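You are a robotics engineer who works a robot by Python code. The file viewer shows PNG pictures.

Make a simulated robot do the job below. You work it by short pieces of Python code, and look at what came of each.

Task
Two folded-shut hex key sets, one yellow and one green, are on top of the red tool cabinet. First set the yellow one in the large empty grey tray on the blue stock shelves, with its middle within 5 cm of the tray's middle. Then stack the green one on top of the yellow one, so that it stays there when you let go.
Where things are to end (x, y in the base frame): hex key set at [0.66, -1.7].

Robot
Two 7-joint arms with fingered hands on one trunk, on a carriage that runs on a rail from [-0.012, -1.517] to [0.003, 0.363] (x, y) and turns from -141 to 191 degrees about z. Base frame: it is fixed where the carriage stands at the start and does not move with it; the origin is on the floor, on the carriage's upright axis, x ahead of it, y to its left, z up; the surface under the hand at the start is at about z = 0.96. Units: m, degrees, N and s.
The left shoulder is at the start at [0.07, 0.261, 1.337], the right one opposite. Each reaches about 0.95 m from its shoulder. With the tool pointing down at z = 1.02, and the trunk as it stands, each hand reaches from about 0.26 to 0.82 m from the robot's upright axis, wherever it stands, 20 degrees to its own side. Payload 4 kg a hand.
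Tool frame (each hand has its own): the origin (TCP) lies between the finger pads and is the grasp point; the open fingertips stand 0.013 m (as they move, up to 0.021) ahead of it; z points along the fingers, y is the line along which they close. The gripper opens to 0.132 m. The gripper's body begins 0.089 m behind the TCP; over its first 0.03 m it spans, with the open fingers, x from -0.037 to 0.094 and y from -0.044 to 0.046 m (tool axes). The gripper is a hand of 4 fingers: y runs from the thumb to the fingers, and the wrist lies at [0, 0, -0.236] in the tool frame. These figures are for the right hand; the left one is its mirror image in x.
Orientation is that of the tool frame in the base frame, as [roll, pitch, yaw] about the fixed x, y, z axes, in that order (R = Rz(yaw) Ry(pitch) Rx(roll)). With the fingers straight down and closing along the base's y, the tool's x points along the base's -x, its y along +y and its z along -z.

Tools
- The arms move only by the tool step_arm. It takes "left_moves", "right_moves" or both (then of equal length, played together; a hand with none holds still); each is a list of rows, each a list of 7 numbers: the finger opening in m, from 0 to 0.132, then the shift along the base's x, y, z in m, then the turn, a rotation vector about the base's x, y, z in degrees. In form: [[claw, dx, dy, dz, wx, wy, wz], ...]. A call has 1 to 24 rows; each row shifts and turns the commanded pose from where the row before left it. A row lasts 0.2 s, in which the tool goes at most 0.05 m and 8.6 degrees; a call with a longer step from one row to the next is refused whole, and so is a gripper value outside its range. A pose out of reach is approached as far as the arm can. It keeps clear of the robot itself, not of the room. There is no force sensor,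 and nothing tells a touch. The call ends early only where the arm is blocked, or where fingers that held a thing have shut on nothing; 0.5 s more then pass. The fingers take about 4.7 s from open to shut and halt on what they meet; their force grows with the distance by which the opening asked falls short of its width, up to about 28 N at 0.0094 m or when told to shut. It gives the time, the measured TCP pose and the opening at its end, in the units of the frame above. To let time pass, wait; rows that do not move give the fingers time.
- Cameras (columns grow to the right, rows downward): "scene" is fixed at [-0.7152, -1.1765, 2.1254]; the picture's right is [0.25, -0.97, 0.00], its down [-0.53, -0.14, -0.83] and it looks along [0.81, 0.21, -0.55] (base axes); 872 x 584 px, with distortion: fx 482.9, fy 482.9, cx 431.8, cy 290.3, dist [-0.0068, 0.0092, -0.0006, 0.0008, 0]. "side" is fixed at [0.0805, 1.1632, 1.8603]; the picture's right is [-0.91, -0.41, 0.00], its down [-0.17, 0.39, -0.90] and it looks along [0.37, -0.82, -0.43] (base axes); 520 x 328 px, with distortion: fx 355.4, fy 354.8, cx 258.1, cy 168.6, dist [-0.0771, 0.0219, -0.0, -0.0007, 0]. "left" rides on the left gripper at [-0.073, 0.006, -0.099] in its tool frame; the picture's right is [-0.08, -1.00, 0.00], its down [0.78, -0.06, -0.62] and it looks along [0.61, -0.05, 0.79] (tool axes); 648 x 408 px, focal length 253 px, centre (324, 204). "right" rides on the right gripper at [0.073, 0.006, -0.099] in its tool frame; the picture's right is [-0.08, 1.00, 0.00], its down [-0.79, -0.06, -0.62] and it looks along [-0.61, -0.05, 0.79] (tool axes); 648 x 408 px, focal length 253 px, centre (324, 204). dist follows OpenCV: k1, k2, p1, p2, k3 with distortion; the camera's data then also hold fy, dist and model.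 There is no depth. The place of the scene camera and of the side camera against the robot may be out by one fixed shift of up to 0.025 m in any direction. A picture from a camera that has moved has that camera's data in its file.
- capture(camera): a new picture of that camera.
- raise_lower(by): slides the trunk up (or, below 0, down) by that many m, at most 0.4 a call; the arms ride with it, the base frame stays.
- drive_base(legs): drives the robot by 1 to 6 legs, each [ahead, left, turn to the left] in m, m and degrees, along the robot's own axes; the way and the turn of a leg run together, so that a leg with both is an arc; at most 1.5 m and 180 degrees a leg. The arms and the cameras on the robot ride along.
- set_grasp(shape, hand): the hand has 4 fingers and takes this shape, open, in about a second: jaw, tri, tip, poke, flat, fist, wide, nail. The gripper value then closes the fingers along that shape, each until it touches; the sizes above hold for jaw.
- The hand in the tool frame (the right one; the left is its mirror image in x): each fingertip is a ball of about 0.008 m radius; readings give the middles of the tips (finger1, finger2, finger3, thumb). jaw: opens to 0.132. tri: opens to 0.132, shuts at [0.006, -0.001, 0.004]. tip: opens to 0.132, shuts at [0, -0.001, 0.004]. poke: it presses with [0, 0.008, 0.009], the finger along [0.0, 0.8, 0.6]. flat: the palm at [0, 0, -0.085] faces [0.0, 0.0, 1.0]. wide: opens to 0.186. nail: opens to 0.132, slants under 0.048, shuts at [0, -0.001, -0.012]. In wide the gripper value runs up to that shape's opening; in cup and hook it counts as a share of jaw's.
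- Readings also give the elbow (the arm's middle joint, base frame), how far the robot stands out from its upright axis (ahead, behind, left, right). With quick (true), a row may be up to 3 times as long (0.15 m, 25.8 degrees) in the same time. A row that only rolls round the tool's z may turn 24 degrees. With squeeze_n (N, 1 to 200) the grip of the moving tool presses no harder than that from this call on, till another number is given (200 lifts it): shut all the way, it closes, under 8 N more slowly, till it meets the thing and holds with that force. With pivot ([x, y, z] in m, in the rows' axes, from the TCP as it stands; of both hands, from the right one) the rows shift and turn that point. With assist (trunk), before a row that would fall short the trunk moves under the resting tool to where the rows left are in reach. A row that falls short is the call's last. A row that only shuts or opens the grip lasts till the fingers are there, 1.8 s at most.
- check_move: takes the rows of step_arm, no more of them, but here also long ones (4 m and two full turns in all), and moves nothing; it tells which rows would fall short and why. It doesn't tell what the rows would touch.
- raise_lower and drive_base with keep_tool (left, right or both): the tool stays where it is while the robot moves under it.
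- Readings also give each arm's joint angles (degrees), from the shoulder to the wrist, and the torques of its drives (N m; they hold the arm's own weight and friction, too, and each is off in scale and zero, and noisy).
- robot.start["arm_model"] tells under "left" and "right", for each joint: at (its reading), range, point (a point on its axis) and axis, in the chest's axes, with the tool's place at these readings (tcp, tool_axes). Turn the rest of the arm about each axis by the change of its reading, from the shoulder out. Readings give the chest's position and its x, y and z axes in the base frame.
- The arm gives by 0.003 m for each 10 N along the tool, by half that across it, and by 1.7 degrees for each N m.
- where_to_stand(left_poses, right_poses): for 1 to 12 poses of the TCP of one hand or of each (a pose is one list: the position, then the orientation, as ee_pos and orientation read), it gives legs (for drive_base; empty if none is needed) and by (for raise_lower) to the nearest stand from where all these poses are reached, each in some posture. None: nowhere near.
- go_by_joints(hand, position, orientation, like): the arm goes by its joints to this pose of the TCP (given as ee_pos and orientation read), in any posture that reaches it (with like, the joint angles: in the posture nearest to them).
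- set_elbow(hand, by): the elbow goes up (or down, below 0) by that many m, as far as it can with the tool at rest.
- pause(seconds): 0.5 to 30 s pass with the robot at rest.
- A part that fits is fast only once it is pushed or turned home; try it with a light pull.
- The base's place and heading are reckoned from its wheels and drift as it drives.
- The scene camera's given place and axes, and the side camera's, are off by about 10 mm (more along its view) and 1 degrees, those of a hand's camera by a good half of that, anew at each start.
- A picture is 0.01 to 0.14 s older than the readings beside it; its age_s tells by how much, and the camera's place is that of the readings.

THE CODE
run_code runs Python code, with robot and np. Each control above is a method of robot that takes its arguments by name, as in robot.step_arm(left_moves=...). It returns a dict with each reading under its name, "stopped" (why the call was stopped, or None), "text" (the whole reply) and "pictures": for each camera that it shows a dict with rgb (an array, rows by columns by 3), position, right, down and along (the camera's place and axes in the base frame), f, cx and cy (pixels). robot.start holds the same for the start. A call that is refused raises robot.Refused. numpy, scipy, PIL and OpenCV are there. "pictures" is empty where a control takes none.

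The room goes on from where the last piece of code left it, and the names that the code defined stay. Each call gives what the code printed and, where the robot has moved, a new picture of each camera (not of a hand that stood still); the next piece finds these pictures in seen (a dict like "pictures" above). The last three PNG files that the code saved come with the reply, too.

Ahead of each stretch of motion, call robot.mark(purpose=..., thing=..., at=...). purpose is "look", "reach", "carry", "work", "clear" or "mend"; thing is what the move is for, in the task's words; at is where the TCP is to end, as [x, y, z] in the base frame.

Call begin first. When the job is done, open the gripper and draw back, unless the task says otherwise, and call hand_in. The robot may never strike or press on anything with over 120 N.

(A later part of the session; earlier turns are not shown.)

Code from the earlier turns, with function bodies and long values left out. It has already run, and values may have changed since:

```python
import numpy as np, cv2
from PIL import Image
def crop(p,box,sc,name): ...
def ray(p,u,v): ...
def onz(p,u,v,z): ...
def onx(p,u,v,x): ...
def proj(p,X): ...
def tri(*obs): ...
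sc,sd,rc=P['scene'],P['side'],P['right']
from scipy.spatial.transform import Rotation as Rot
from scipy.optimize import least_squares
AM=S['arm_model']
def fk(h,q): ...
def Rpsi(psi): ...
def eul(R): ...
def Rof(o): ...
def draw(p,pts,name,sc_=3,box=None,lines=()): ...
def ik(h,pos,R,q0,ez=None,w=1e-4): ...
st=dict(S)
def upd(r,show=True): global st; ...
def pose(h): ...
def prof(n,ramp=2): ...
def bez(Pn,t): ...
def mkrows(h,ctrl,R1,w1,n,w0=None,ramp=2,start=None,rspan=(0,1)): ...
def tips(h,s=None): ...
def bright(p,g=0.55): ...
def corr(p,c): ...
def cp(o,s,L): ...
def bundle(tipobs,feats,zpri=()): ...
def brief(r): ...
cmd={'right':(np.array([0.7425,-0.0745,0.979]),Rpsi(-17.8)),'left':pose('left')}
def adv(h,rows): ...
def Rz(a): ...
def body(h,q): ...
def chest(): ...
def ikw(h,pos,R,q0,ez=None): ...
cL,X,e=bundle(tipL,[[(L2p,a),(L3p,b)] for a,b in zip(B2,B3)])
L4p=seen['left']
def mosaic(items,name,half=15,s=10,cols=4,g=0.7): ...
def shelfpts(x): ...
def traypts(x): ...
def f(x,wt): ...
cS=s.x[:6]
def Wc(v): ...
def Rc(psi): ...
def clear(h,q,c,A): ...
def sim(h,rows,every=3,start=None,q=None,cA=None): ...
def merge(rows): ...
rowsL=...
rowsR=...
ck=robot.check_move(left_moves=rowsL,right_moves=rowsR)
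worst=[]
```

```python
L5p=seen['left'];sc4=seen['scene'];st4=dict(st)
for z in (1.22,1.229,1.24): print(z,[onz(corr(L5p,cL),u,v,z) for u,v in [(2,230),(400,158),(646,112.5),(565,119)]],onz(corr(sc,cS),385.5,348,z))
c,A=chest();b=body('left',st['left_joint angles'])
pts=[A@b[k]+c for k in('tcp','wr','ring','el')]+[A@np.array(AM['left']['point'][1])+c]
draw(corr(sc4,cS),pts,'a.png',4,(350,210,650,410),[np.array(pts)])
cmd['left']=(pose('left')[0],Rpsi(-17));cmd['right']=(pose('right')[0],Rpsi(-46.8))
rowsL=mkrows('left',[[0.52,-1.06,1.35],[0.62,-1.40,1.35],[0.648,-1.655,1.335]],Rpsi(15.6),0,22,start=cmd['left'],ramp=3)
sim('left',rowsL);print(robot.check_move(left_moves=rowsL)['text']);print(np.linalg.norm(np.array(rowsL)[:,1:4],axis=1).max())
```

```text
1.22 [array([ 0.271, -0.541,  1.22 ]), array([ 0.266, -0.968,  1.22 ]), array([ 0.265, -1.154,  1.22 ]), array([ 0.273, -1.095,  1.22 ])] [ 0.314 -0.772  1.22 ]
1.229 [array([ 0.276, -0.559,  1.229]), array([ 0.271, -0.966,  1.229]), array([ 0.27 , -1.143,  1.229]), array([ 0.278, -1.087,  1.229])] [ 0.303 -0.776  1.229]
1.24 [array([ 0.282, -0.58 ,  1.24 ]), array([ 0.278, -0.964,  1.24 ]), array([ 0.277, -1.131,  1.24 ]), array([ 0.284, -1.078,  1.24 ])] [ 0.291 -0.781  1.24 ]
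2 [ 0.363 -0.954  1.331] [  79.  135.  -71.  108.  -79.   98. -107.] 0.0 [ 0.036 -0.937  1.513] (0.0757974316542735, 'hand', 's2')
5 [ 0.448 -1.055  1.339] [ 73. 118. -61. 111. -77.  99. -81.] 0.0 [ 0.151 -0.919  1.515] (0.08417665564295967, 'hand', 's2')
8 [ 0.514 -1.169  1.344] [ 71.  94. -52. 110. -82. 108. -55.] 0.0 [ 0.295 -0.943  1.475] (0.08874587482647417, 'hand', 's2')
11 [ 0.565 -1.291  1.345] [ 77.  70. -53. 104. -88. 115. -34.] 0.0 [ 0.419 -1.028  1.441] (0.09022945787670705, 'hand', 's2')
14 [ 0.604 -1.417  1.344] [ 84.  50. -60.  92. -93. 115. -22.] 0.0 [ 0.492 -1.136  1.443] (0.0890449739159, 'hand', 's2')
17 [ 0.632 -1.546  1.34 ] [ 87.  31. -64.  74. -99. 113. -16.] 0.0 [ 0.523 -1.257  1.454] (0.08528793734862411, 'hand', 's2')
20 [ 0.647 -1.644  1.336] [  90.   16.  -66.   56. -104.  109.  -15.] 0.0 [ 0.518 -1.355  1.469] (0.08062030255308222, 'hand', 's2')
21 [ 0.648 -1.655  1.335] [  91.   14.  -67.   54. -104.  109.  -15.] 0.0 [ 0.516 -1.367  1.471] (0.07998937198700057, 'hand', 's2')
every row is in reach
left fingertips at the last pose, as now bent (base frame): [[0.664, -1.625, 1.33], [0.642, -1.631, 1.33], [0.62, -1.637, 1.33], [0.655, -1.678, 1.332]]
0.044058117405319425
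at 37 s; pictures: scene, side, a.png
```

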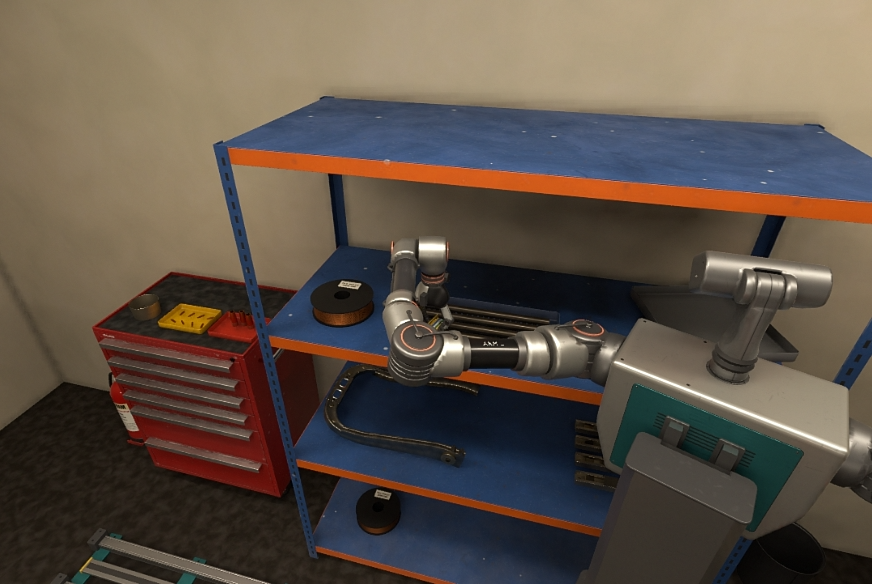

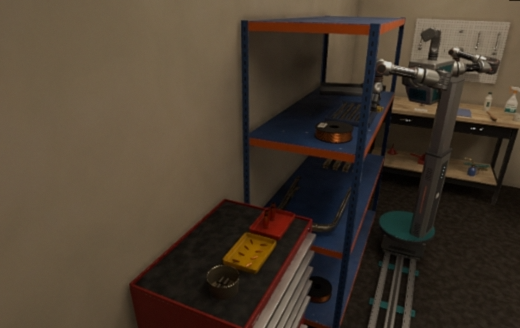

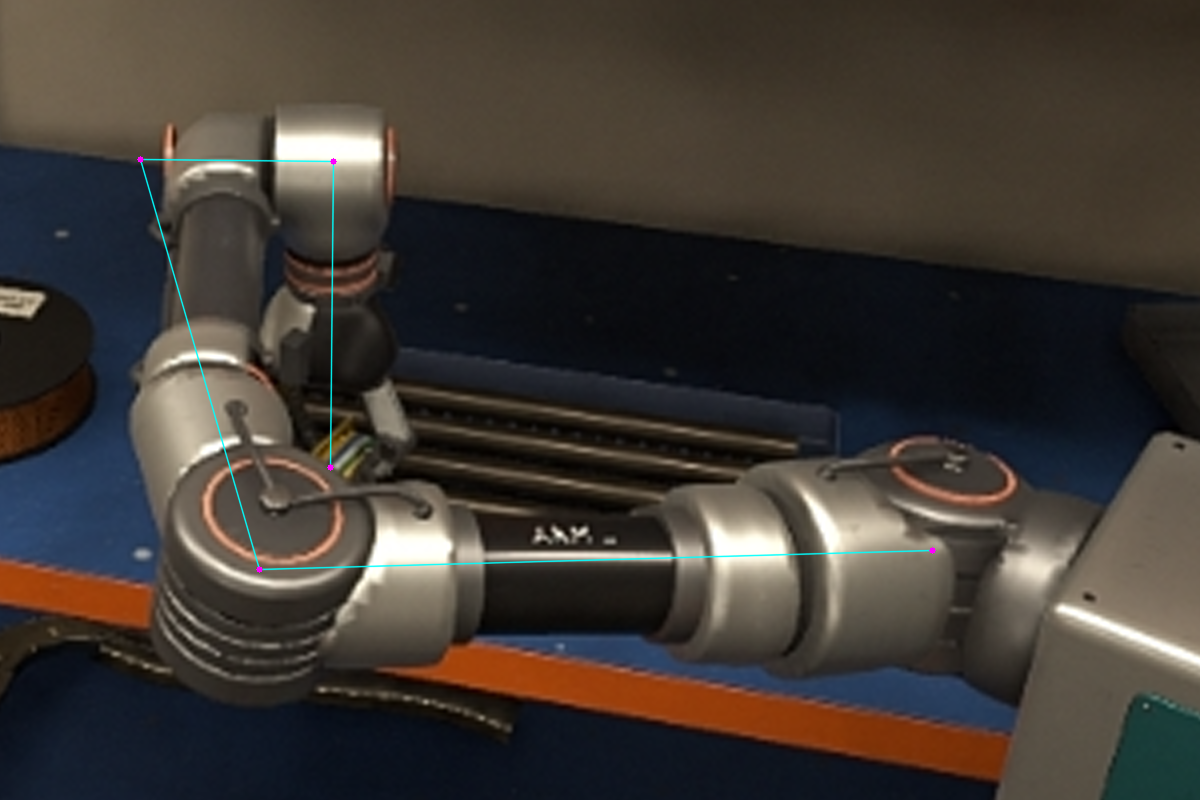

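```python
rowsL=mkrows('left',[[0.52,-1.06,1.34],[0.63,-1.40,1.34],[0.657,-1.685,1.32]],Rpsi(15.6),0,22,start=cmd['left'],ramp=3)
ck=robot.check_move(left_moves=rowsL);print(ck['text'])
if 'every row' in ck['text']:
    robot.mark(purpose='carry',thing='yellow hex key set',at=[0.66,-1.7,1.255])
    r=brief(robot.step_arm(left_moves=rowsL));adv('left',rowsL)
L6p=robot.capture(camera='left')['pictures']['left'];st6=dict(st)
def traybox(x,y,a,sx,sy,z,h):
    return [np.array([Rz(a)@[i*sx/2,j*sy/2,0]+[x,y,z+k*h] for i,j in [(0.6,1),(-1,1),(-1,-1),(0.6,-1)]]) for k in (0,1)]
draw(corr(bright(L6p),cL),[],'a.png',2,None,traybox(0.66,-1.701,15.6,0.353,0.332,1.229,0.03))
```

```text
every row is in reach
left fingertips at the last pose, as now bent (base frame): [[0.673, -1.656, 1.315], [0.651, -1.662, 1.315], [0.629, -1.668, 1.315], [0.664, -1.708, 1.317]]
stopped: stopped in row 16 (left hand): the held thing left the tool; the commanded pose is now the measured one t 40.7
  left_ee_pos [0.6229, -1.4643, 1.3321]
  left_orientation [179.8, -0.3, -172.9]
  left_width 0.0153
  left_fingertips [[-0.0228, 0.0164, 0.0049], [0.0005, 0.0157, 0.0045], [0.0231, 0.0163, 0.0046], [0.0005, -0.0145, 0.0032]]
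  left_joint angles [95.1, 45.9, -79.7, 85.3, -87.3, 104.3, -20.7]
  left_joint torques [19.1, -0.22, 11.15, 0.37, 0.69, -0.15, 0.1]
  left_elbow [0.5029, -1.1638, 1.4849]
  right_ee_pos [-0.1611, -2.1706, 1.3148]
  right_orientation [-179.7, -0.2, 133.2]
  right_width 0.0314
  right_fingertips [[0.0228, 0.023, 0.0056], [-0.0003, 0.023, 0.0053], [-0.023, 0.0243, 0.0044], [0.0007, -0.0248, 0.0036]]
  right_joint angles [85.4, 139.6, -70.9, 128.4, 102.6, -100.5, -74.7]
  right_joint torques [-4.25, -0.19, 6.77, -2.42, -0.85, 0.03, 0.19]
  right_elbow [-0.3881, -1.9158, 1.4861]
  left joints allow a turn about the tool's z of [150.0, -190.0]
  trunk travel left (down, up) [-0.932, 0.008]
  robot x, y, heading [-0.0116, -1.5035, -21.9]
  stands out [0.668, 0.875, 1.975, 0.741]
  chest position [-0.0109, -1.5055, 1.454]
  stopped in row 16 (left hand) the held thing left the tool; the commanded pose is now the measured one
at 41 s; pictures: scene, left, side, a.png
```

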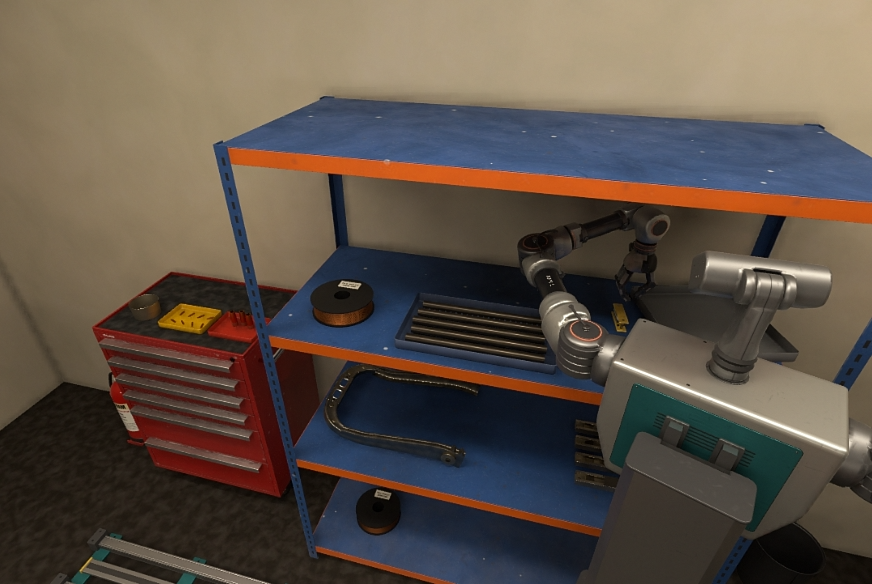

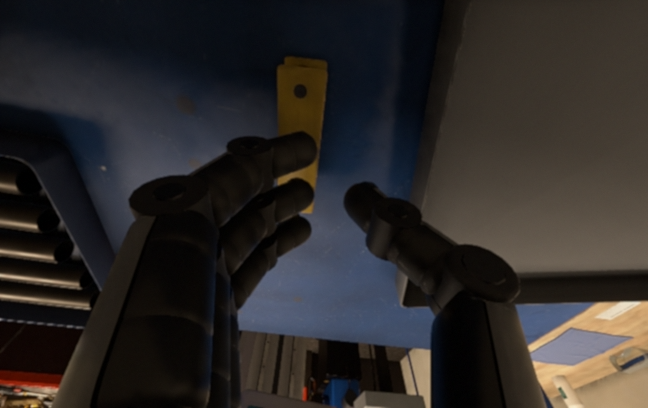

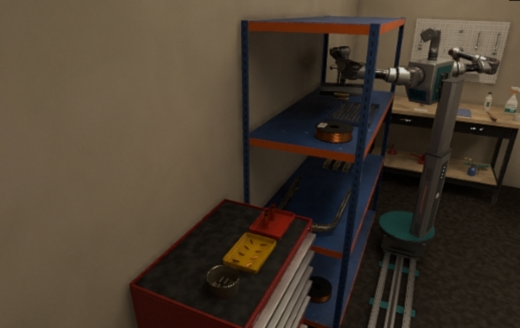

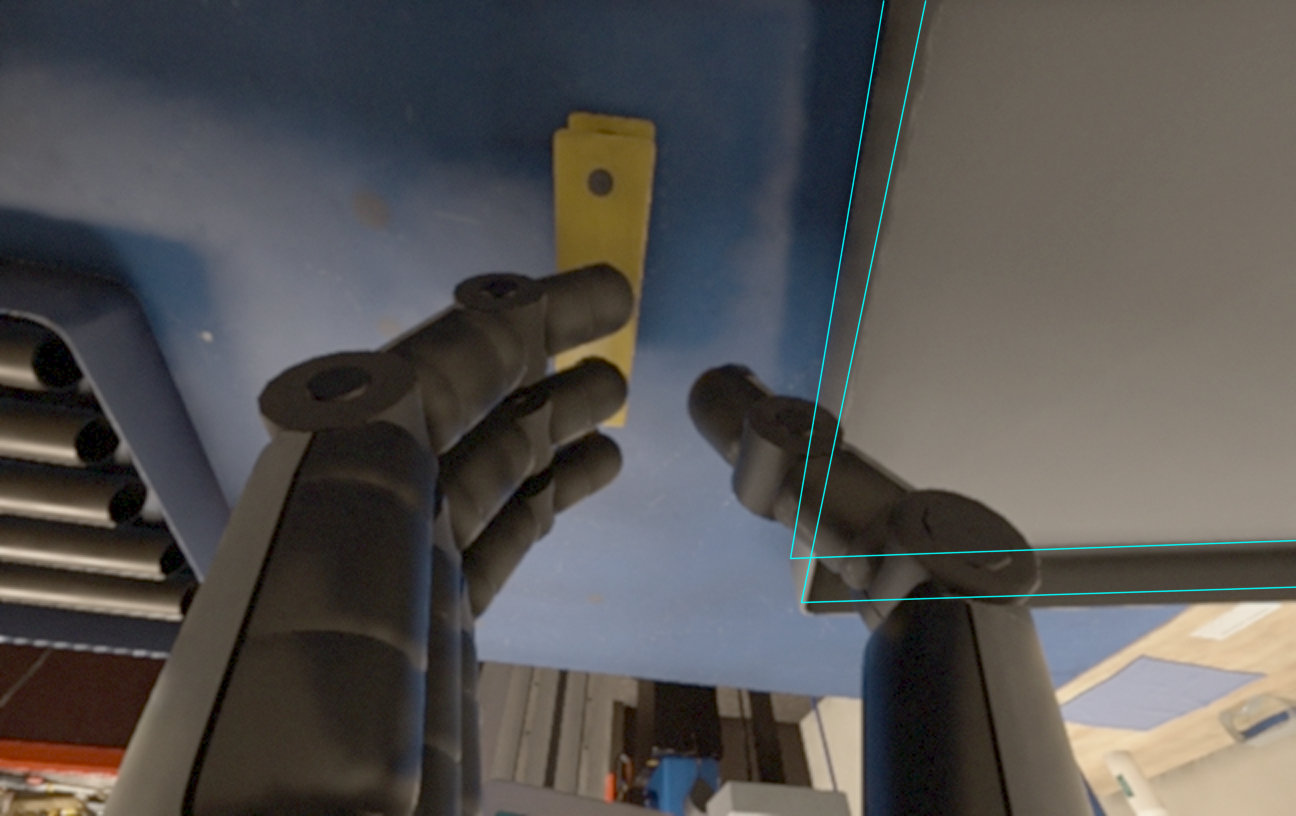

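```python
sc5=seen['scene'];L6p=seen['left']
def side_by(ps,box,s,name,g=0.7,vert=False):
    ims=[np.array(Image.fromarray(bright(p,g)['rgb']).crop(box).resize(((box[2]-box[0])*s,(box[3]-box[1])*s),Image.BICUBIC)) for p in ps]
    Image.fromarray(np.vstack(ims) if vert else np.hstack(ims)).save(name)
side_by([sc,sc5],(385,275,665,385),4,'a.png',vert=True)
side_by([L4p,L5p],(250,45,440,295),3,'b.png')
side_by([sc5],(595,280,655,345),14,'c.png')
q=corr(L6p,cL)
a=onz(q,65,145,1.229);print('rod tray foot',a)
for z in (1.25,1.26,1.27,1.28): print(z,onz(q,27,160,z))
s=corr(sc,cS);print(onz(s,553,373,1.229),[onz(s,557,365,z) for z in (1.25,1.26,1.27)])
for z in (1.259,1.264,1.269): print(z,[onz(q,u/2,v/2,z) for u,v in [(553,129),(657,138),(625,427),(556,365)]])
print([onz(q,u/2,v/2,1.233) for u,v in [(569,112),(655,120)]])
```

```text
rod tray foot [ 0.559 -1.255  1.229]
1.25 [ 0.553 -1.242  1.25 ]
1.26 [ 0.561 -1.254  1.26 ]
1.27 [ 0.569 -1.266  1.27 ]
1.28 [ 0.577 -1.278  1.28 ]
[ 0.314 -1.251  1.229] [array([ 0.325, -1.258,  1.25 ]), array([ 0.313, -1.257,  1.26 ]), array([ 0.301, -1.256,  1.27 ])]
1.259 [array([ 0.66 , -1.426,  1.259]), array([ 0.663, -1.455,  1.259]), array([ 0.554, -1.466,  1.259]), array([ 0.579, -1.434,  1.259])]
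1.264 [array([ 0.66 , -1.426,  1.264]), array([ 0.664, -1.455,  1.264]), array([ 0.558, -1.465,  1.264]), array([ 0.582, -1.434,  1.264])]
1.269 [array([ 0.661, -1.427,  1.269]), array([ 0.665, -1.455,  1.269]), array([ 0.562, -1.465,  1.269]), array([ 0.586, -1.435,  1.269])]
[array([ 0.661, -1.427,  1.233]), array([ 0.664, -1.455,  1.233])]
at 41 s; pictures: a.png, b.png, c.png
```

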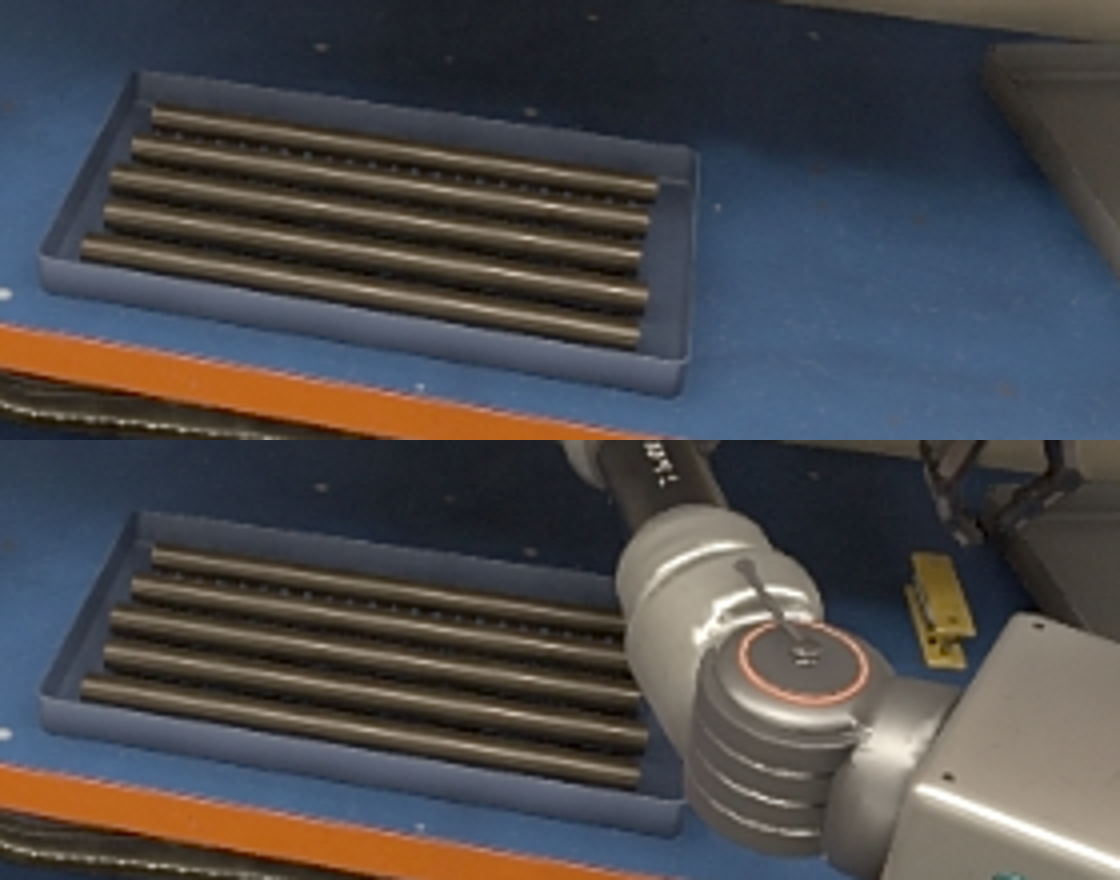

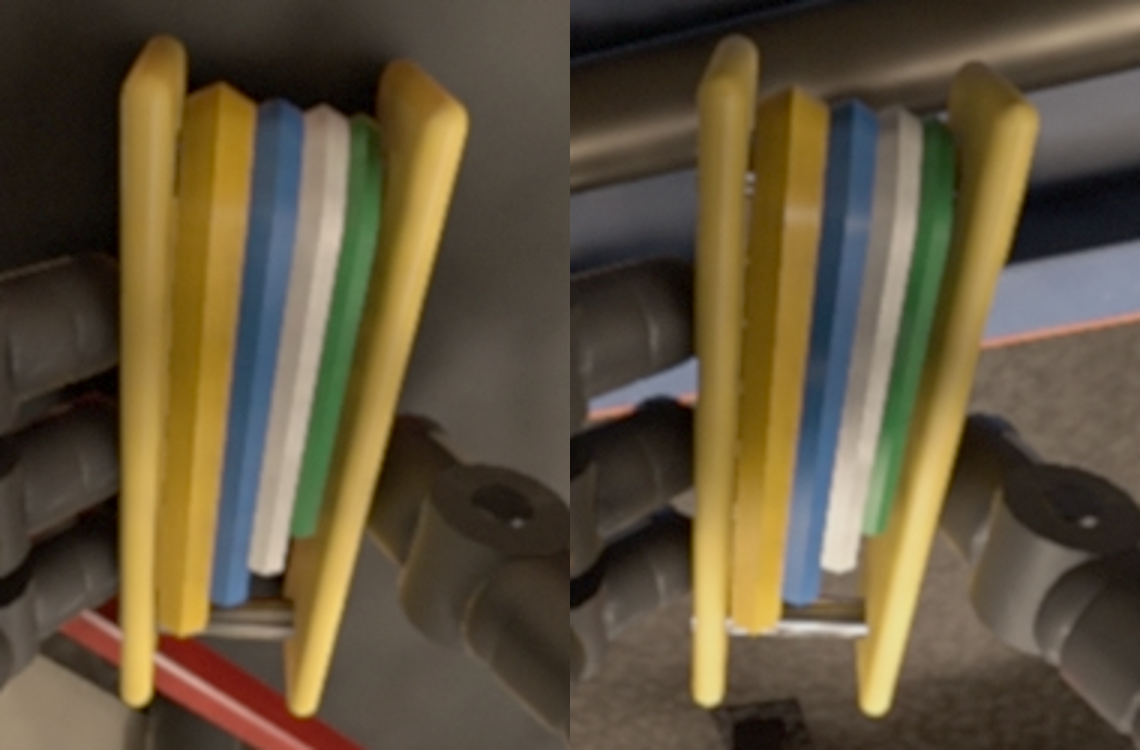

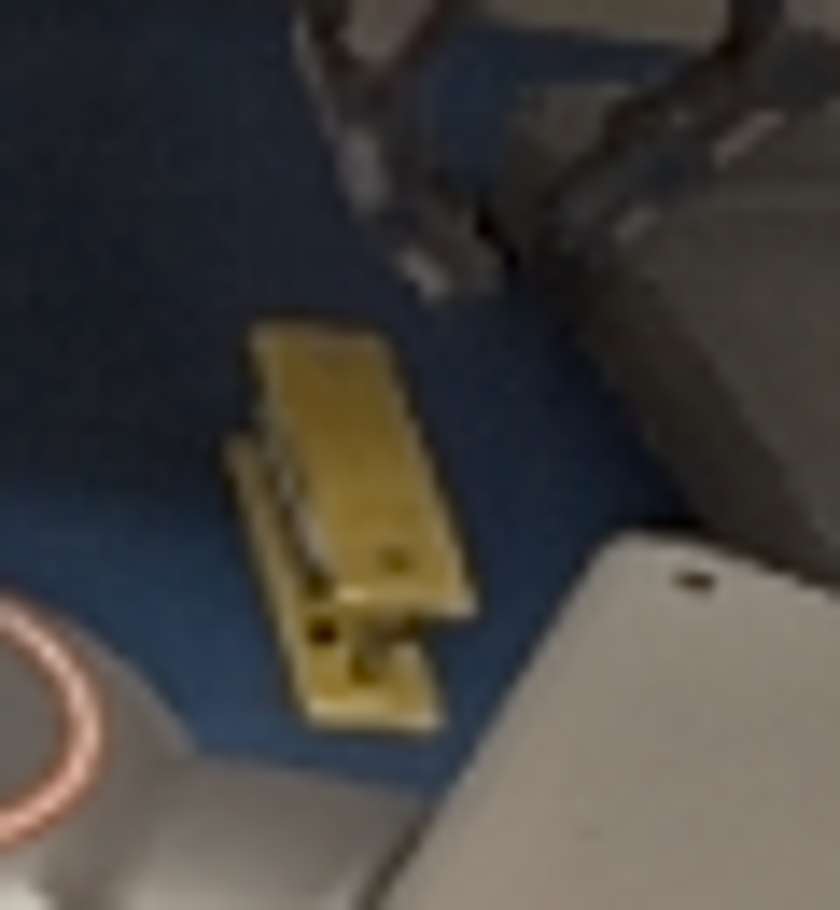

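```python
cmd['left']=pose('left')
C=np.array([0.609,-1.4457,0]);sv=np.array([np.sin(np.radians(5.6)),-np.cos(np.radians(5.6)),0])
tg=C+0.009*sv+[0,0,1.292]
rows=mkrows('left',[tg+[0,0,0.025],tg],Rpsi(5.6),0.06,9,start=cmd['left'])
ck=robot.check_move(left_moves=rows);print(ck['text'])
robot.mark(purpose='mend',thing='yellow hex key set',at=tg.round(3).tolist())
r=brief(robot.step_arm(left_moves=rows));adv('left',rows)
```

```text
every row is in reach
left fingertips at the last pose, as now bent (base frame): [[0.631, -1.44, 1.286], [0.608, -1.442, 1.286], [0.585, -1.445, 1.286], [0.61, -1.463, 1.288]]
stopped: None t 43.4
  left_ee_pos [0.61, -1.4531, 1.2908]
  left_orientation [-179.6, 0.0, -174.3]
  left_width 0.0592
  left_fingertips [[-0.0226, 0.0373, 0.0049], [0.0, 0.038, 0.0047], [0.0227, 0.0389, 0.0048], [-0.0002, -0.0387, 0.0035]]
  left_joint angles [91.2, 49.0, -80.1, 90.8, -88.9, 100.4, -20.3]
  left_joint torques [18.2, -1.05, 10.94, 0.12, 0.69, -0.21, 0.07]
  left_elbow [0.4996, -1.1434, 1.4667]
  right_ee_pos [-0.1618, -2.1687, 1.316]
  right_orientation [-179.7, -0.1, 133.2]
  right_width 0.0314
  right_fingertips [[0.0228, 0.023, 0.0056], [-0.0003, 0.023, 0.0053], [-0.023, 0.0243, 0.0044], [0.0007, -0.0248, 0.0036]]
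  right_joint angles [85.4, 139.6, -70.9, 128.4, 102.7, -100.5, -74.7]
  right_joint torques [-5.03, -0.25, 6.41, -2.05, -0.96, 0.07, 0.24]
  right_elbow [-0.3859, -1.9167, 1.485]
  left joints allow a turn about the tool's z of [150.0, -190.0]
  trunk travel left (down, up) [-0.932, 0.008]
  robot x, y, heading [-0.0116, -1.5034, -21.9]
  stands out [0.65, 0.875, 1.975, 0.739]
  chest position [-0.0125, -1.5031, 1.4544]
at 43 s; pictures: scene, left, side
```

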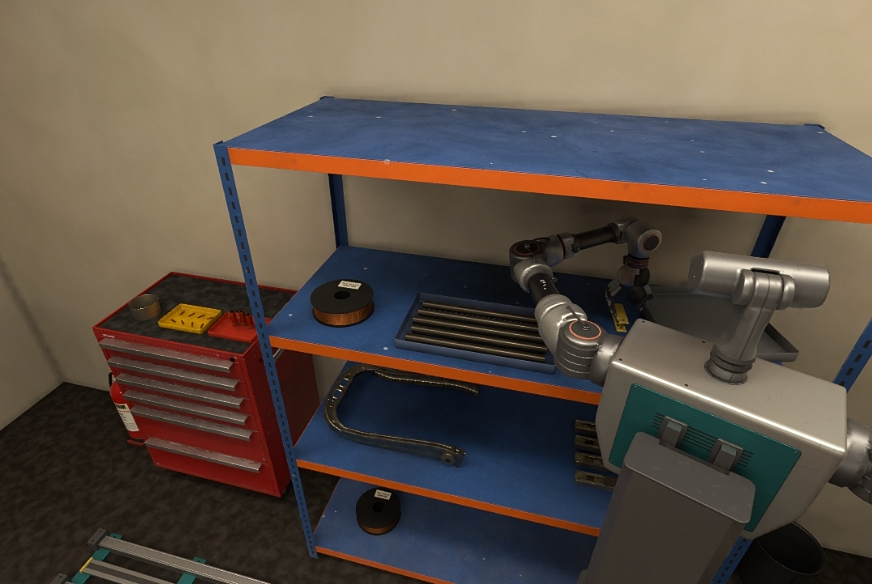

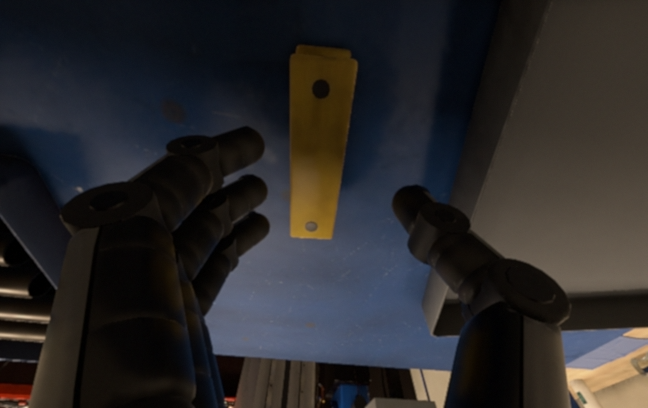

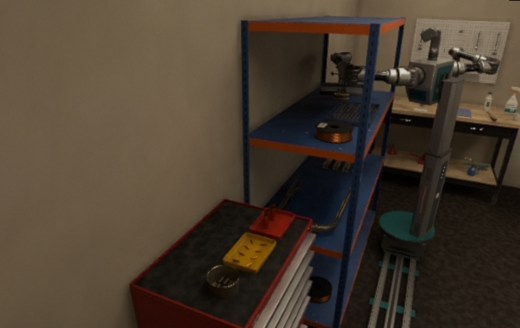

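```python
L7p=seen['left'];st7=dict(st);np.set_printoptions(precision=4)
crop(bright(L7p),(270,35,380,250),5,'a.png')
q6,q7=corr(L6p,cL),corr(L7p,cL)
for a,b in [((300.3,91.2),(321,89)),((276.5,64.5),(289.3,53.5)),((328.5,69),(358.5,59.5)),((312.5,213.5),(332,239.5)),((103.5,168),(79,189.5)),((402,306),(431.5,335.5))]: print(tri((q6,*a),(q7,*b)))
for z in (1.259,1.264,1.269):
    G=np.array([onz(q7,*uv,z) for uv in [(289.3,53.5),(358.5,59.5),(332,239.5),(290,237.5)]]);d=-(G[2]+G[3]-G[0]-G[1])/2
    print(z,G.mean(0),np.linalg.norm(d),np.degrees(np.arctan2(d[1],d[0])),np.linalg.norm(G[0]-G[1]),np.linalg.norm(G[2]-G[3]))
print('rim',onz(q7,549,2,1.259),onz(q7,478,200,1.259),onz(q7,431.5,335.5,1.259),onz(q7,646,327,1.259),'foot',onz(q7,498,2,1.229),onz(q7,452,190,1.229),onz(q7,422,305,1.229))
q4=corr(L4p,cL)
for z in (0.983,0.986,0.989):
    G=np.array([onz(q4,*uv,z) for uv in cp((250,45),3,[(120,80),(470,106),(316,718),(122,707)])]);d=-(G[2]+G[3]-G[0]-G[1])/2
    print('in hand',z,G.mean(0),np.linalg.norm(d),np.linalg.norm(G[0]-G[1]),np.linalg.norm(G[2]-G[3]))
```

```text
(array([ 0.6491, -1.4411,  1.2617]), [0.000439439767700393, 0.00043943976770038733])
(array([ 0.6613, -1.4264,  1.2672]), [0.00045309319230222244, 0.00045309319230257085])
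(array([ 0.6632, -1.4555,  1.2569]), [0.00019239365802340046, 0.00019239365802350253])
(array([ 0.5543, -1.4653,  1.2599]), [0.00016625612353251927, 0.00016625612353239556])
(array([ 0.5498, -1.2878,  1.2389]), [0.0004916956195778138, 0.0004916956195778457])
(array([ 0.4362, -1.5935,  1.2601]), [0.0004426956353993744, 0.0004426956353996832])
1.259 [ 0.6068 -1.4455  1.259 ] 0.11096317162749196 5.533835637583161 0.029980646937333613 0.02930262052685018
1.264 [ 0.6097 -1.4452  1.264 ] 0.10654613261909664 5.53383563758323 0.028787226768489823 0.028136190115598095
1.269 [ 0.6125 -1.4449  1.269 ] 0.10212909361070147 5.533835637583232 0.02759380659964626 0.026969759704345793
rim [ 0.6957 -1.5228  1.259 ] [ 0.6029 -1.5475  1.259 ] [ 0.4334 -1.5948  1.259 ] [ 0.4877 -1.798   1.259 ] foot [ 0.6956 -1.5191  1.229 ] [ 0.5901 -1.5498  1.229 ] [ 0.4401 -1.5913  1.229 ]
in hand 0.983 [0.7882 0.4478 0.983 ] 0.10912421164660134 0.03736823749194469 0.0376523828059109
in hand 0.986 [0.7899 0.4462 0.986 ] 0.10543836007375228 0.03610606317832558 0.036380611012167025
in hand 0.989 [0.7917 0.4446 0.989 ] 0.10175250850090327 0.03484388886470643 0.035108839218423116
at 43 s; pictures: a.png
```

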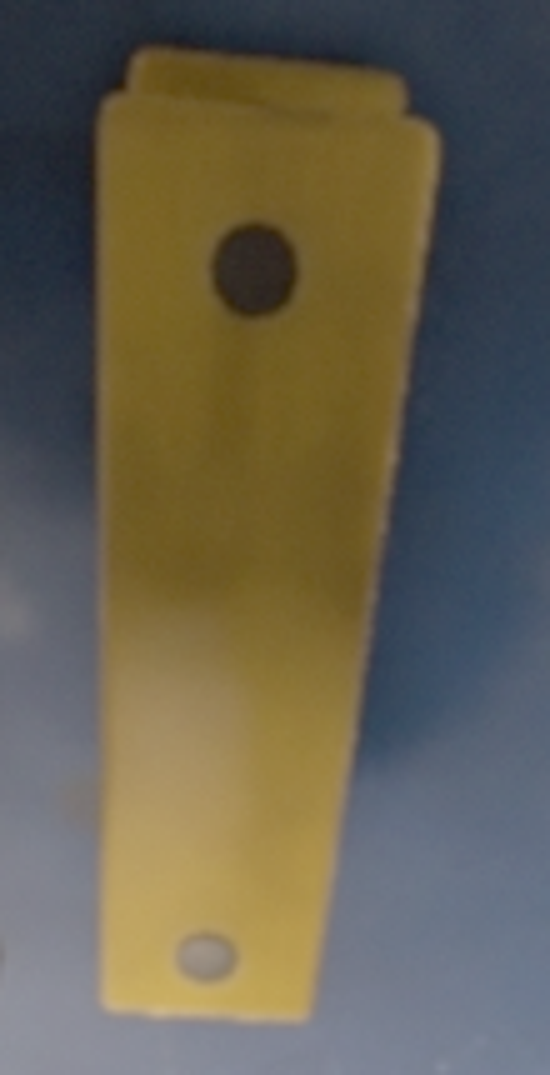

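```python
def avgcap(cam,n=6):
    ps=[robot.capture(camera=cam)['pictures'][cam] for _ in range(n)]
    p=dict(ps[-1]);p['rgb']=np.mean([q['rgb'] for q in ps],0).round().astype(np.uint8);return p
sc6=avgcap('scene')
side_by([sc6],(600,290,640,340),18,'a.png',g=0.55)
```

```text
at 43 s; pictures: a.png
```

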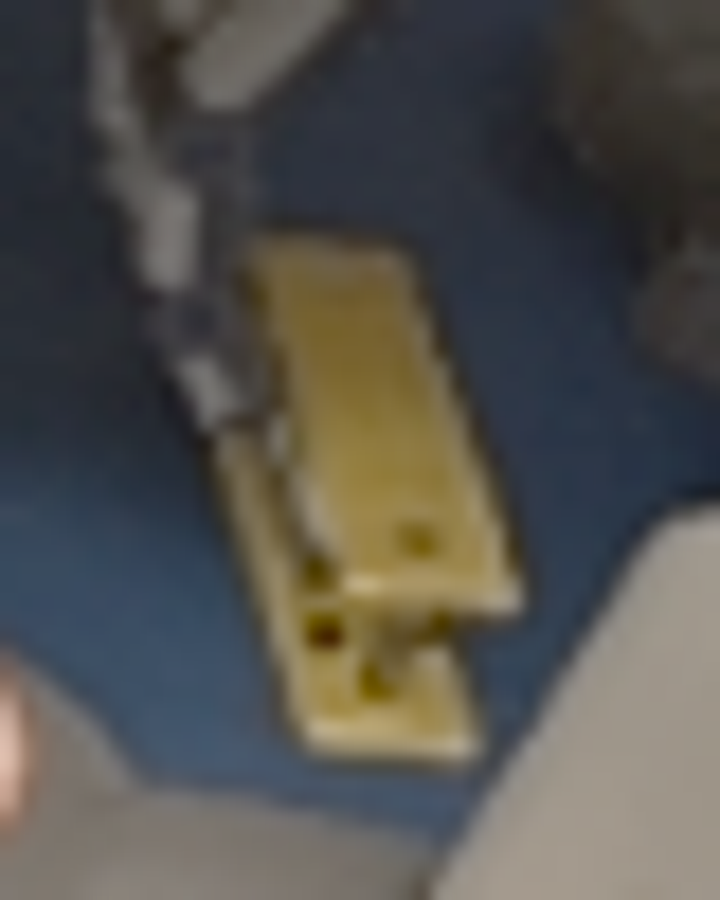

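```python
C=np.array([0.6097,-1.4452,0]);piv=C+0.014*sv+[0,0,1.229]
p0=pose('left')[0]
arc=[(-44,51),(-44,41),(-43,32),(-39,30),(-35,31),(-30,34.8),(-24,38.2),(-17.5,40.7),(-11,42.3),(-5,43),(-2,43.5)]
pts=[p0]+[piv+(s/1000+0.038)*sv+[0,0,z/1000+0.005] for s,z in arc]
rows=[[0.06,*map(float,b-a),0,0,0] for a,b in zip(pts[:-1],pts[1:])]
print(np.array(pts))
robot.mark(purpose='mend',thing='yellow hex key set',at=pts[-1].round(3).tolist())
r=brief(robot.step_arm(left_moves=rows));adv('left',rows)
```

```text
[[ 0.61   -1.4531  1.2908]
 [ 0.6105 -1.4532  1.285 ]
 [ 0.6105 -1.4532  1.275 ]
 [ 0.6106 -1.4542  1.266 ]
 [ 0.611  -1.4581  1.264 ]
 [ 0.6114 -1.4621  1.265 ]
 [ 0.6118 -1.4671  1.2688]
 [ 0.6124 -1.4731  1.2722]
 [ 0.6131 -1.4795  1.2747]
 [ 0.6137 -1.486   1.2763]
 [ 0.6143 -1.492   1.277 ]
 [ 0.6146 -1.495   1.2775]]
stopped: None t 46.0
  left_ee_pos [0.6124, -1.4943, 1.2765]
  left_orientation [-179.6, 0.0, -174.3]
  left_width 0.0593
  left_fingertips [[-0.0234, 0.039, 0.0039], [0.0, 0.038, 0.0047], [0.0227, 0.0389, 0.0048], [-0.0002, -0.0387, 0.0035]]
  left_joint angles [90.0, 43.0, -80.6, 86.9, -90.4, 99.1, -18.4]
  left_joint torques [19.04, -0.3, 11.08, 1.23, 0.73, -0.29, 0.1]
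  left_elbow [0.5114, -1.1806, 1.458]
  right_ee_pos [-0.1618, -2.1684, 1.3161]
  right_orientation [-179.7, -0.1, 133.2]
  right_width 0.0314
  right_fingertips [[0.0228, 0.023, 0.0056], [-0.0003, 0.023, 0.0053], [-0.023, 0.0243, 0.0044], [0.0007, -0.0248, 0.0036]]
  right_joint angles [85.4, 139.6, -70.9, 128.4, 102.7, -100.5, -74.7]
  right_joint torques [-4.42, 0.01, 6.38, -2.22, -0.96, 0.11, 0.23]
  right_elbow [-0.3859, -1.9167, 1.485]
  left joints allow a turn about the tool's z of [150.0, -190.0]
  trunk travel left (down, up) [-0.932, 0.008]
  robot x, y, heading [-0.0116, -1.5034, -21.9]
  stands out [0.67, 0.875, 1.975, 0.739]
  chest position [-0.0125, -1.5029, 1.4544]
at 46 s; pictures: scene, left, side
```

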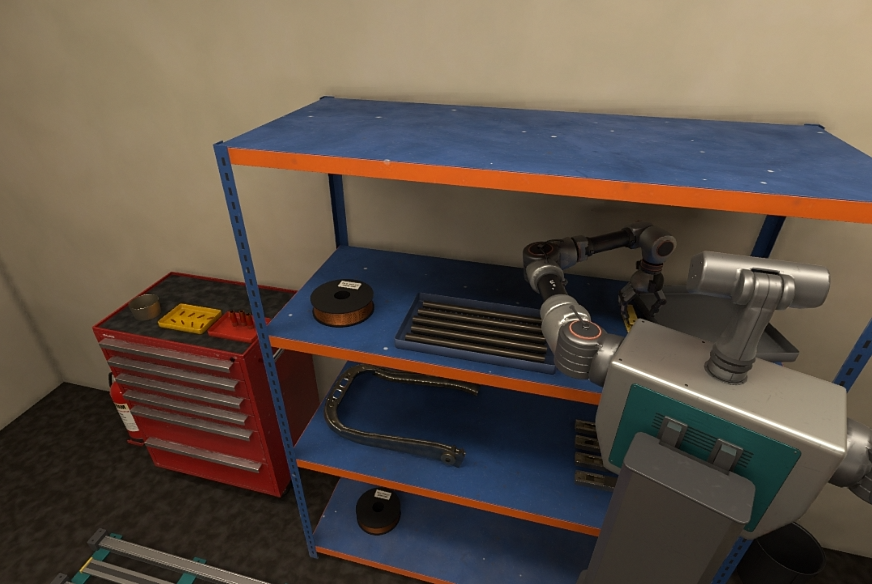

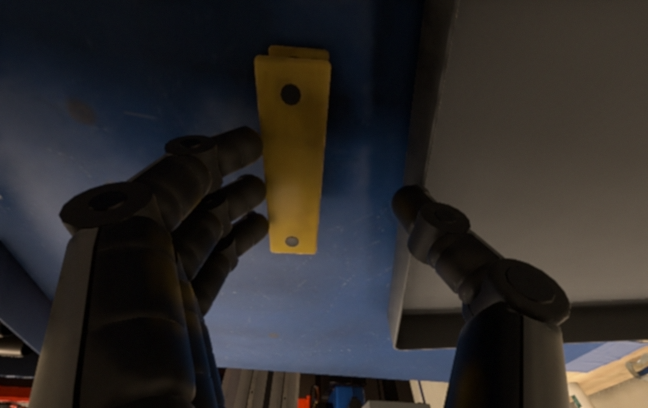

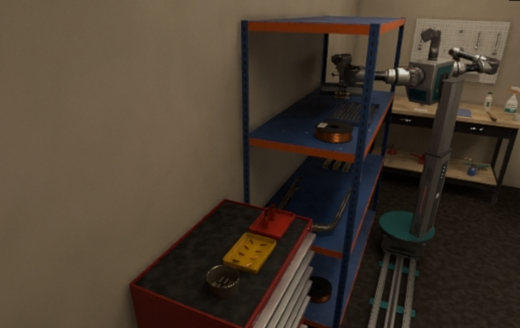

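```python
L8p=avgcap('left');st8=dict(st);q8=corr(L8p,cL)
crop(bright(L8p),(225,35,355,265),5,'a.png')
def fitbox(q,loc,uv,x0,pri=None):
    def f(x):
        X=Rot.from_euler('xyz',x[3:],degrees=True).apply(loc)+x[:3]
        r=list((proj(q,X)-uv).ravel())
        if pri: r+=[(x[i]-v)/s for i,v,s in pri]
        return r
    s=least_squares(f,x0,x_scale=[.01]*3+[5]*3);return s.x,np.sqrt(np.mean(s.fun**2))
a,b,c_=0.0533,0.0142,0.018
loc=np.array([[a,b,c_],[a,-b,c_],[-a,-b,c_],[-a,b,c_],[a,b,-c_+.002],[a,-b,-c_+.002]])
print(fitbox(q7,loc,np.array([(289.3,53.5),(358.5,59.5),(332,239.5),(290,237.5),(295.5,44),(351.7,49.5)]),[0.61,-1.445,1.247,0,0,5]))
print(fitbox(q8,loc,np.array([(254,55),(332,62),(316,255),(269,253),(268,45),(330,50)]),[0.61,-1.48,1.247,0,0,5]))
print(tips('left'))
side_by([avgcap('scene')],(605,280,675,340),14,'b.png',g=0.55)
```

```text
(array([ 0.6098, -1.4451,  1.2465,  0.2918, -0.4316,  5.5607]), np.float64(0.38432384709281686))
(array([ 0.6119, -1.4764,  1.2465,  0.7659, -0.2121,  5.7102]), np.float64(0.41494553001589224))
[[ 0.6318 -1.4532  1.2723]
 [ 0.6086 -1.4565  1.2715]
 [ 0.586  -1.4579  1.2714]
 [ 0.6164 -1.5328  1.2733]]
at 46 s; pictures: a.png, b.png
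```

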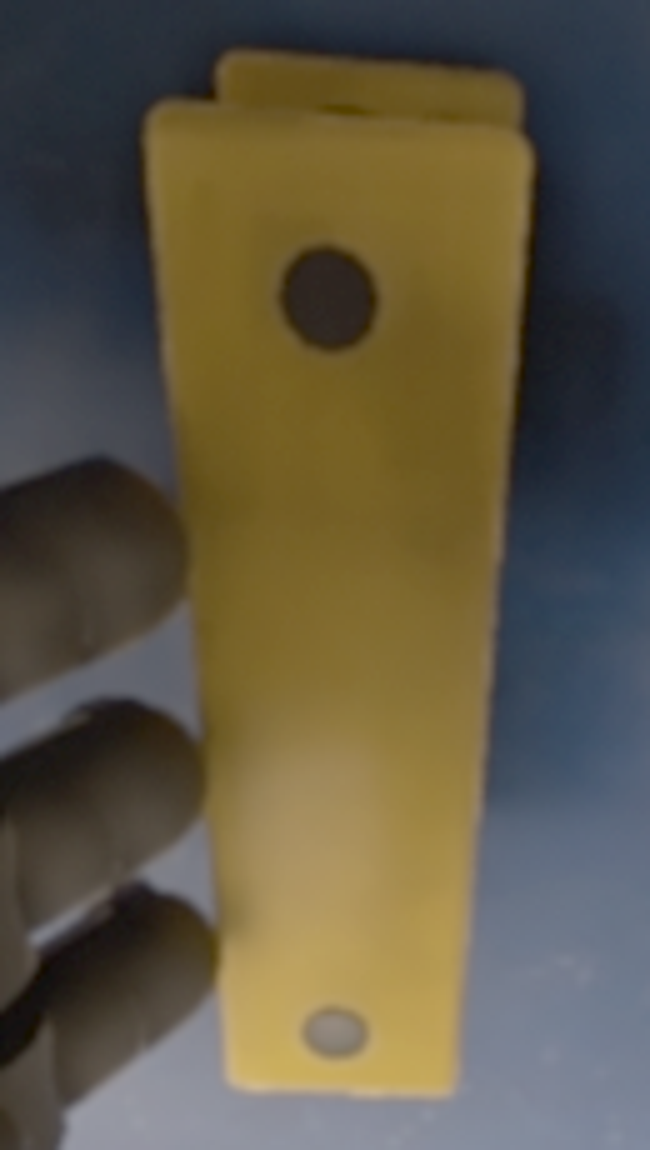

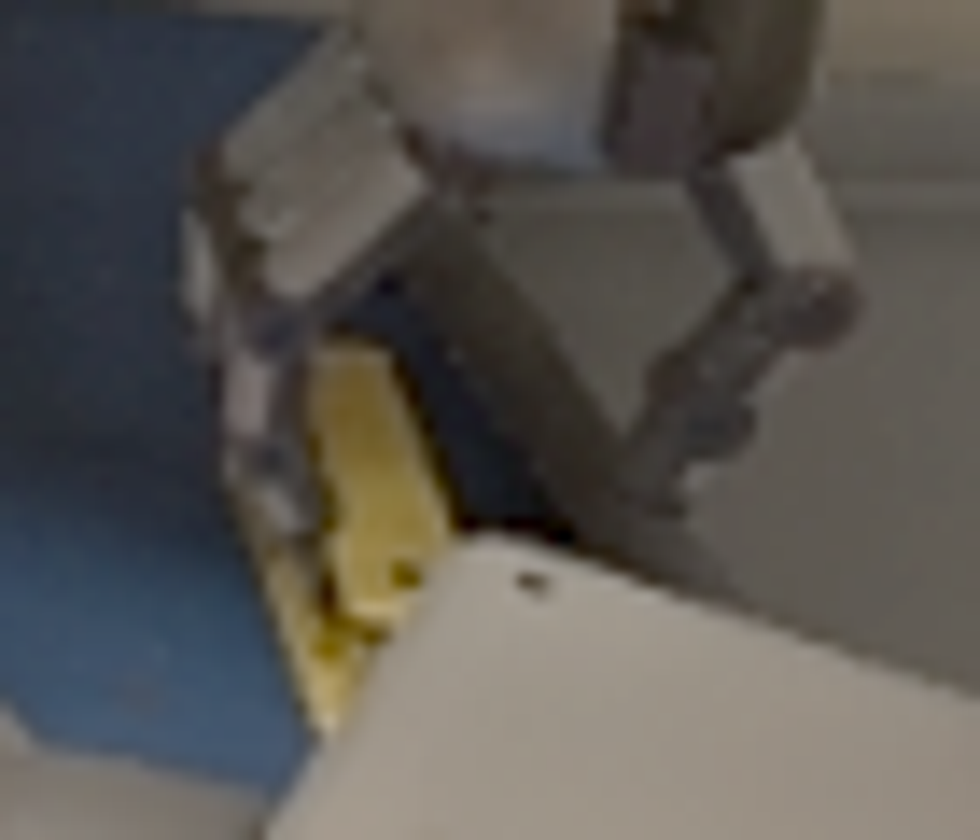

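```python
cmd['left']=(pose('left')[0]+[0.001,0,0.0005],Rpsi(5.6))
tg=np.array([0.612,-1.4757,1.2525])
rows=mkrows('left',[tg+[0,0,0.024],tg],Rpsi(5.7),0.044,6,w0=0.06,start=cmd['left'])
robot.mark(purpose='mend',thing='yellow hex key set',at=tg.round(3).tolist())
r=brief(robot.step_arm(left_moves=rows+[[0,0,0,0,0,0,0]],squeeze_n=22));adv('left',rows)
```

```text
stopped: None t 49.1
  left_ee_pos [0.6117, -1.4765, 1.2523]
  left_orientation [-179.7, 0.1, -174.3]
  left_width 0.024
  left_fingertips [[-0.0232, 0.02, 0.0047], [-0.0002, 0.0197, 0.0043], [0.0234, 0.0196, 0.0059], [0.0002, -0.0204, 0.0034]]
  left_joint angles [87.7, 46.1, -81.0, 89.4, -91.6, 97.0, -19.2]
  left_joint torques [19.78, -0.26, 11.44, 0.77, 0.78, -0.16, 0.12]
  left_elbow [0.5028, -1.164, 1.4496]
  right_ee_pos [-0.1616, -2.1687, 1.316]
  right_orientation [-179.7, -0.1, 133.2]
  right_width 0.0314
  right_fingertips [[0.0228, 0.023, 0.0056], [-0.0003, 0.023, 0.0053], [-0.023, 0.0243, 0.0044], [0.0007, -0.0248, 0.0036]]
  right_joint angles [85.4, 139.6, -70.9, 128.4, 102.7, -100.5, -74.7]
  right_joint torques [-4.76, -0.27, 6.56, -2.16, -0.99, 0.11, 0.25]
  right_elbow [-0.3859, -1.9167, 1.485]
  left joints allow a turn about the tool's z of [150.0, -190.0]
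  trunk travel left (down, up) [-0.932, 0.008]
  robot x, y, heading [-0.0116, -1.5034, -21.9]
  stands out [0.661, 0.875, 1.975, 0.739]
  chest position [-0.0123, -1.5032, 1.4544]
at 49 s; pictures: scene, left, side
```

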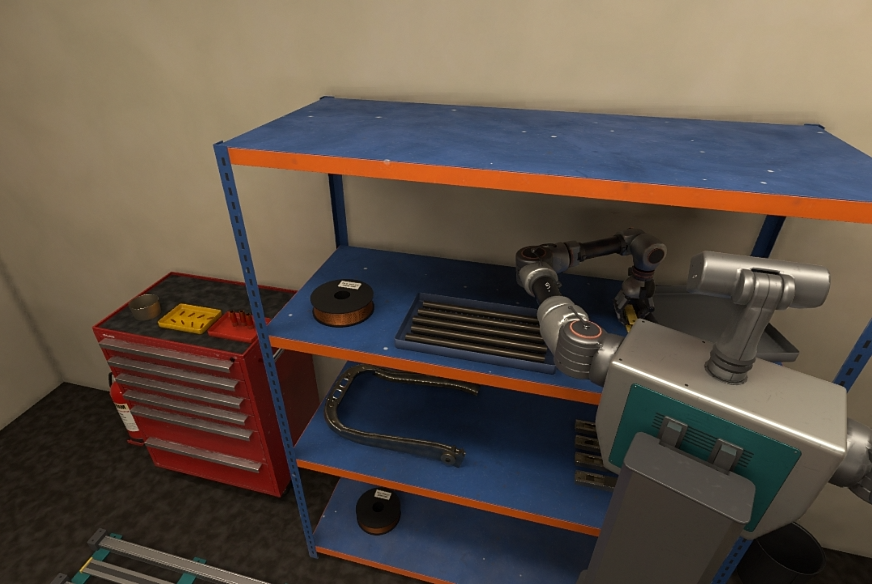

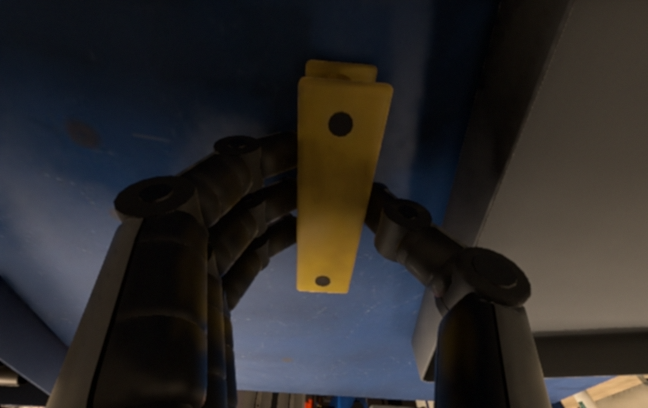

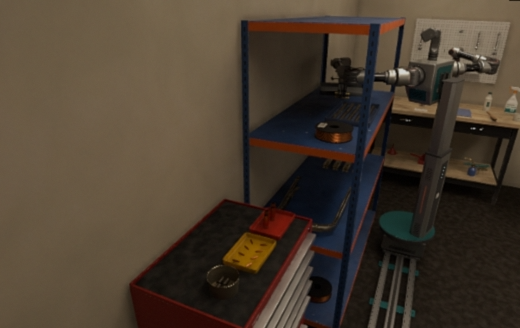

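```python
L9p=avgcap('left');st9=dict(st);q9=corr(L9p,cL)
print(fitbox(q9,loc,np.array([(298,75),(394,83.5),(348.5,294),(296.5,292),(306,58.5),(378,66)]),[0.61,-1.48,1.247,0,0,5]))
p0=cmd['left'][0];tg=np.array([0.645,-1.680,1.268])
rows=mkrows('left',[p0+[0,0,0.06],p0+[0,0,0.075],[0.642,-1.66,1.325],tg+[0,0,0.035],tg],Rpsi(15.4),0,18,start=cmd['left'],ramp=3,rspan=(0.2,0.9))
print(p0+np.cumsum(np.array(rows)[:,1:4],0))
ck=robot.check_move(left_moves=rows+[[0,0.008,-0.03,-0.015,0,0,0]]);print(ck['text'])
if 'every row' in ck['text']:
    robot.mark(purpose='carry',thing='yellow hex key set',at=[0.645,-1.68,1.255])
    r=brief(robot.step_arm(left_moves=rows));adv('left',rows)
```

```text
(array([ 0.6121, -1.4764,  1.2466, -1.2713,  0.6527,  6.1871]), np.float64(0.5436315297898783))
[[ 0.612  -1.4757  1.257 ]
 [ 0.612  -1.4759  1.2659]
 [ 0.6123 -1.4775  1.2793]
 [ 0.6136 -1.4853  1.2951]
 [ 0.6159 -1.4996  1.3055]
 [ 0.6186 -1.5163  1.3113]
 [ 0.6214 -1.5337  1.3144]
 [ 0.6243 -1.5513  1.316 ]
 [ 0.6271 -1.569   1.3164]
 [ 0.63   -1.5867  1.3158]
 [ 0.6329 -1.6043  1.3142]
 [ 0.6357 -1.6218  1.3116]
 [ 0.6385 -1.6391  1.3077]
 [ 0.6411 -1.6558  1.3018]
 [ 0.6435 -1.6707  1.2922]
 [ 0.6447 -1.678   1.2812]
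 [ 0.645  -1.6798  1.2725]
 [ 0.645  -1.68    1.268 ]]
every row is in reach
left fingertips at the last pose, as now bent (base frame): [[0.67, -1.685, 1.249], [0.648, -1.691, 1.249], [0.626, -1.697, 1.249], [0.659, -1.729, 1.251]]
stopped: None t 53.2
  left_ee_pos [0.6447, -1.6811, 1.2681]
  left_orientation [-179.9, 0.2, -164.6]
  left_width 0.024
  left_fingertips [[-0.0232, 0.02, 0.0047], [-0.0002, 0.0197, 0.0043], [0.0234, 0.0196, 0.0059], [0.0002, -0.0204, 0.0034]]
  left_joint angles [91.3, 12.7, -82.3, 51.7, -94.1, 96.9, -13.9]
  left_joint torques [25.18, -0.38, 9.59, 1.45, 0.82, -0.24, 0.05]
  left_elbow [0.5127, -1.3781, 1.4677]
  right_ee_pos [-0.1615, -2.1689, 1.3159]
  right_orientation [-179.7, -0.1, 133.2]
  right_width 0.0314
  right_fingertips [[0.0228, 0.023, 0.0056], [-0.0003, 0.023, 0.0053], [-0.023, 0.0243, 0.0044], [0.0007, -0.0248, 0.0036]]
  right_joint angles [85.4, 139.6, -70.9, 128.4, 102.7, -100.5, -74.7]
  right_joint torques [-4.58, 0.06, 6.5, -2.21, -0.9, 0.11, 0.24]
  right_elbow [-0.3859, -1.9167, 1.485]
  left joints allow a turn about the tool's z of [150.0, -180.0]
  trunk travel left (down, up) [-0.932, 0.008]
  robot x, y, heading [-0.0116, -1.5034, -21.9]
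  stands out [0.764, 0.875, 1.975, 0.739]
  chest position [-0.0122, -1.5034, 1.4544]
at 53 s; pictures: scene, left, side
```

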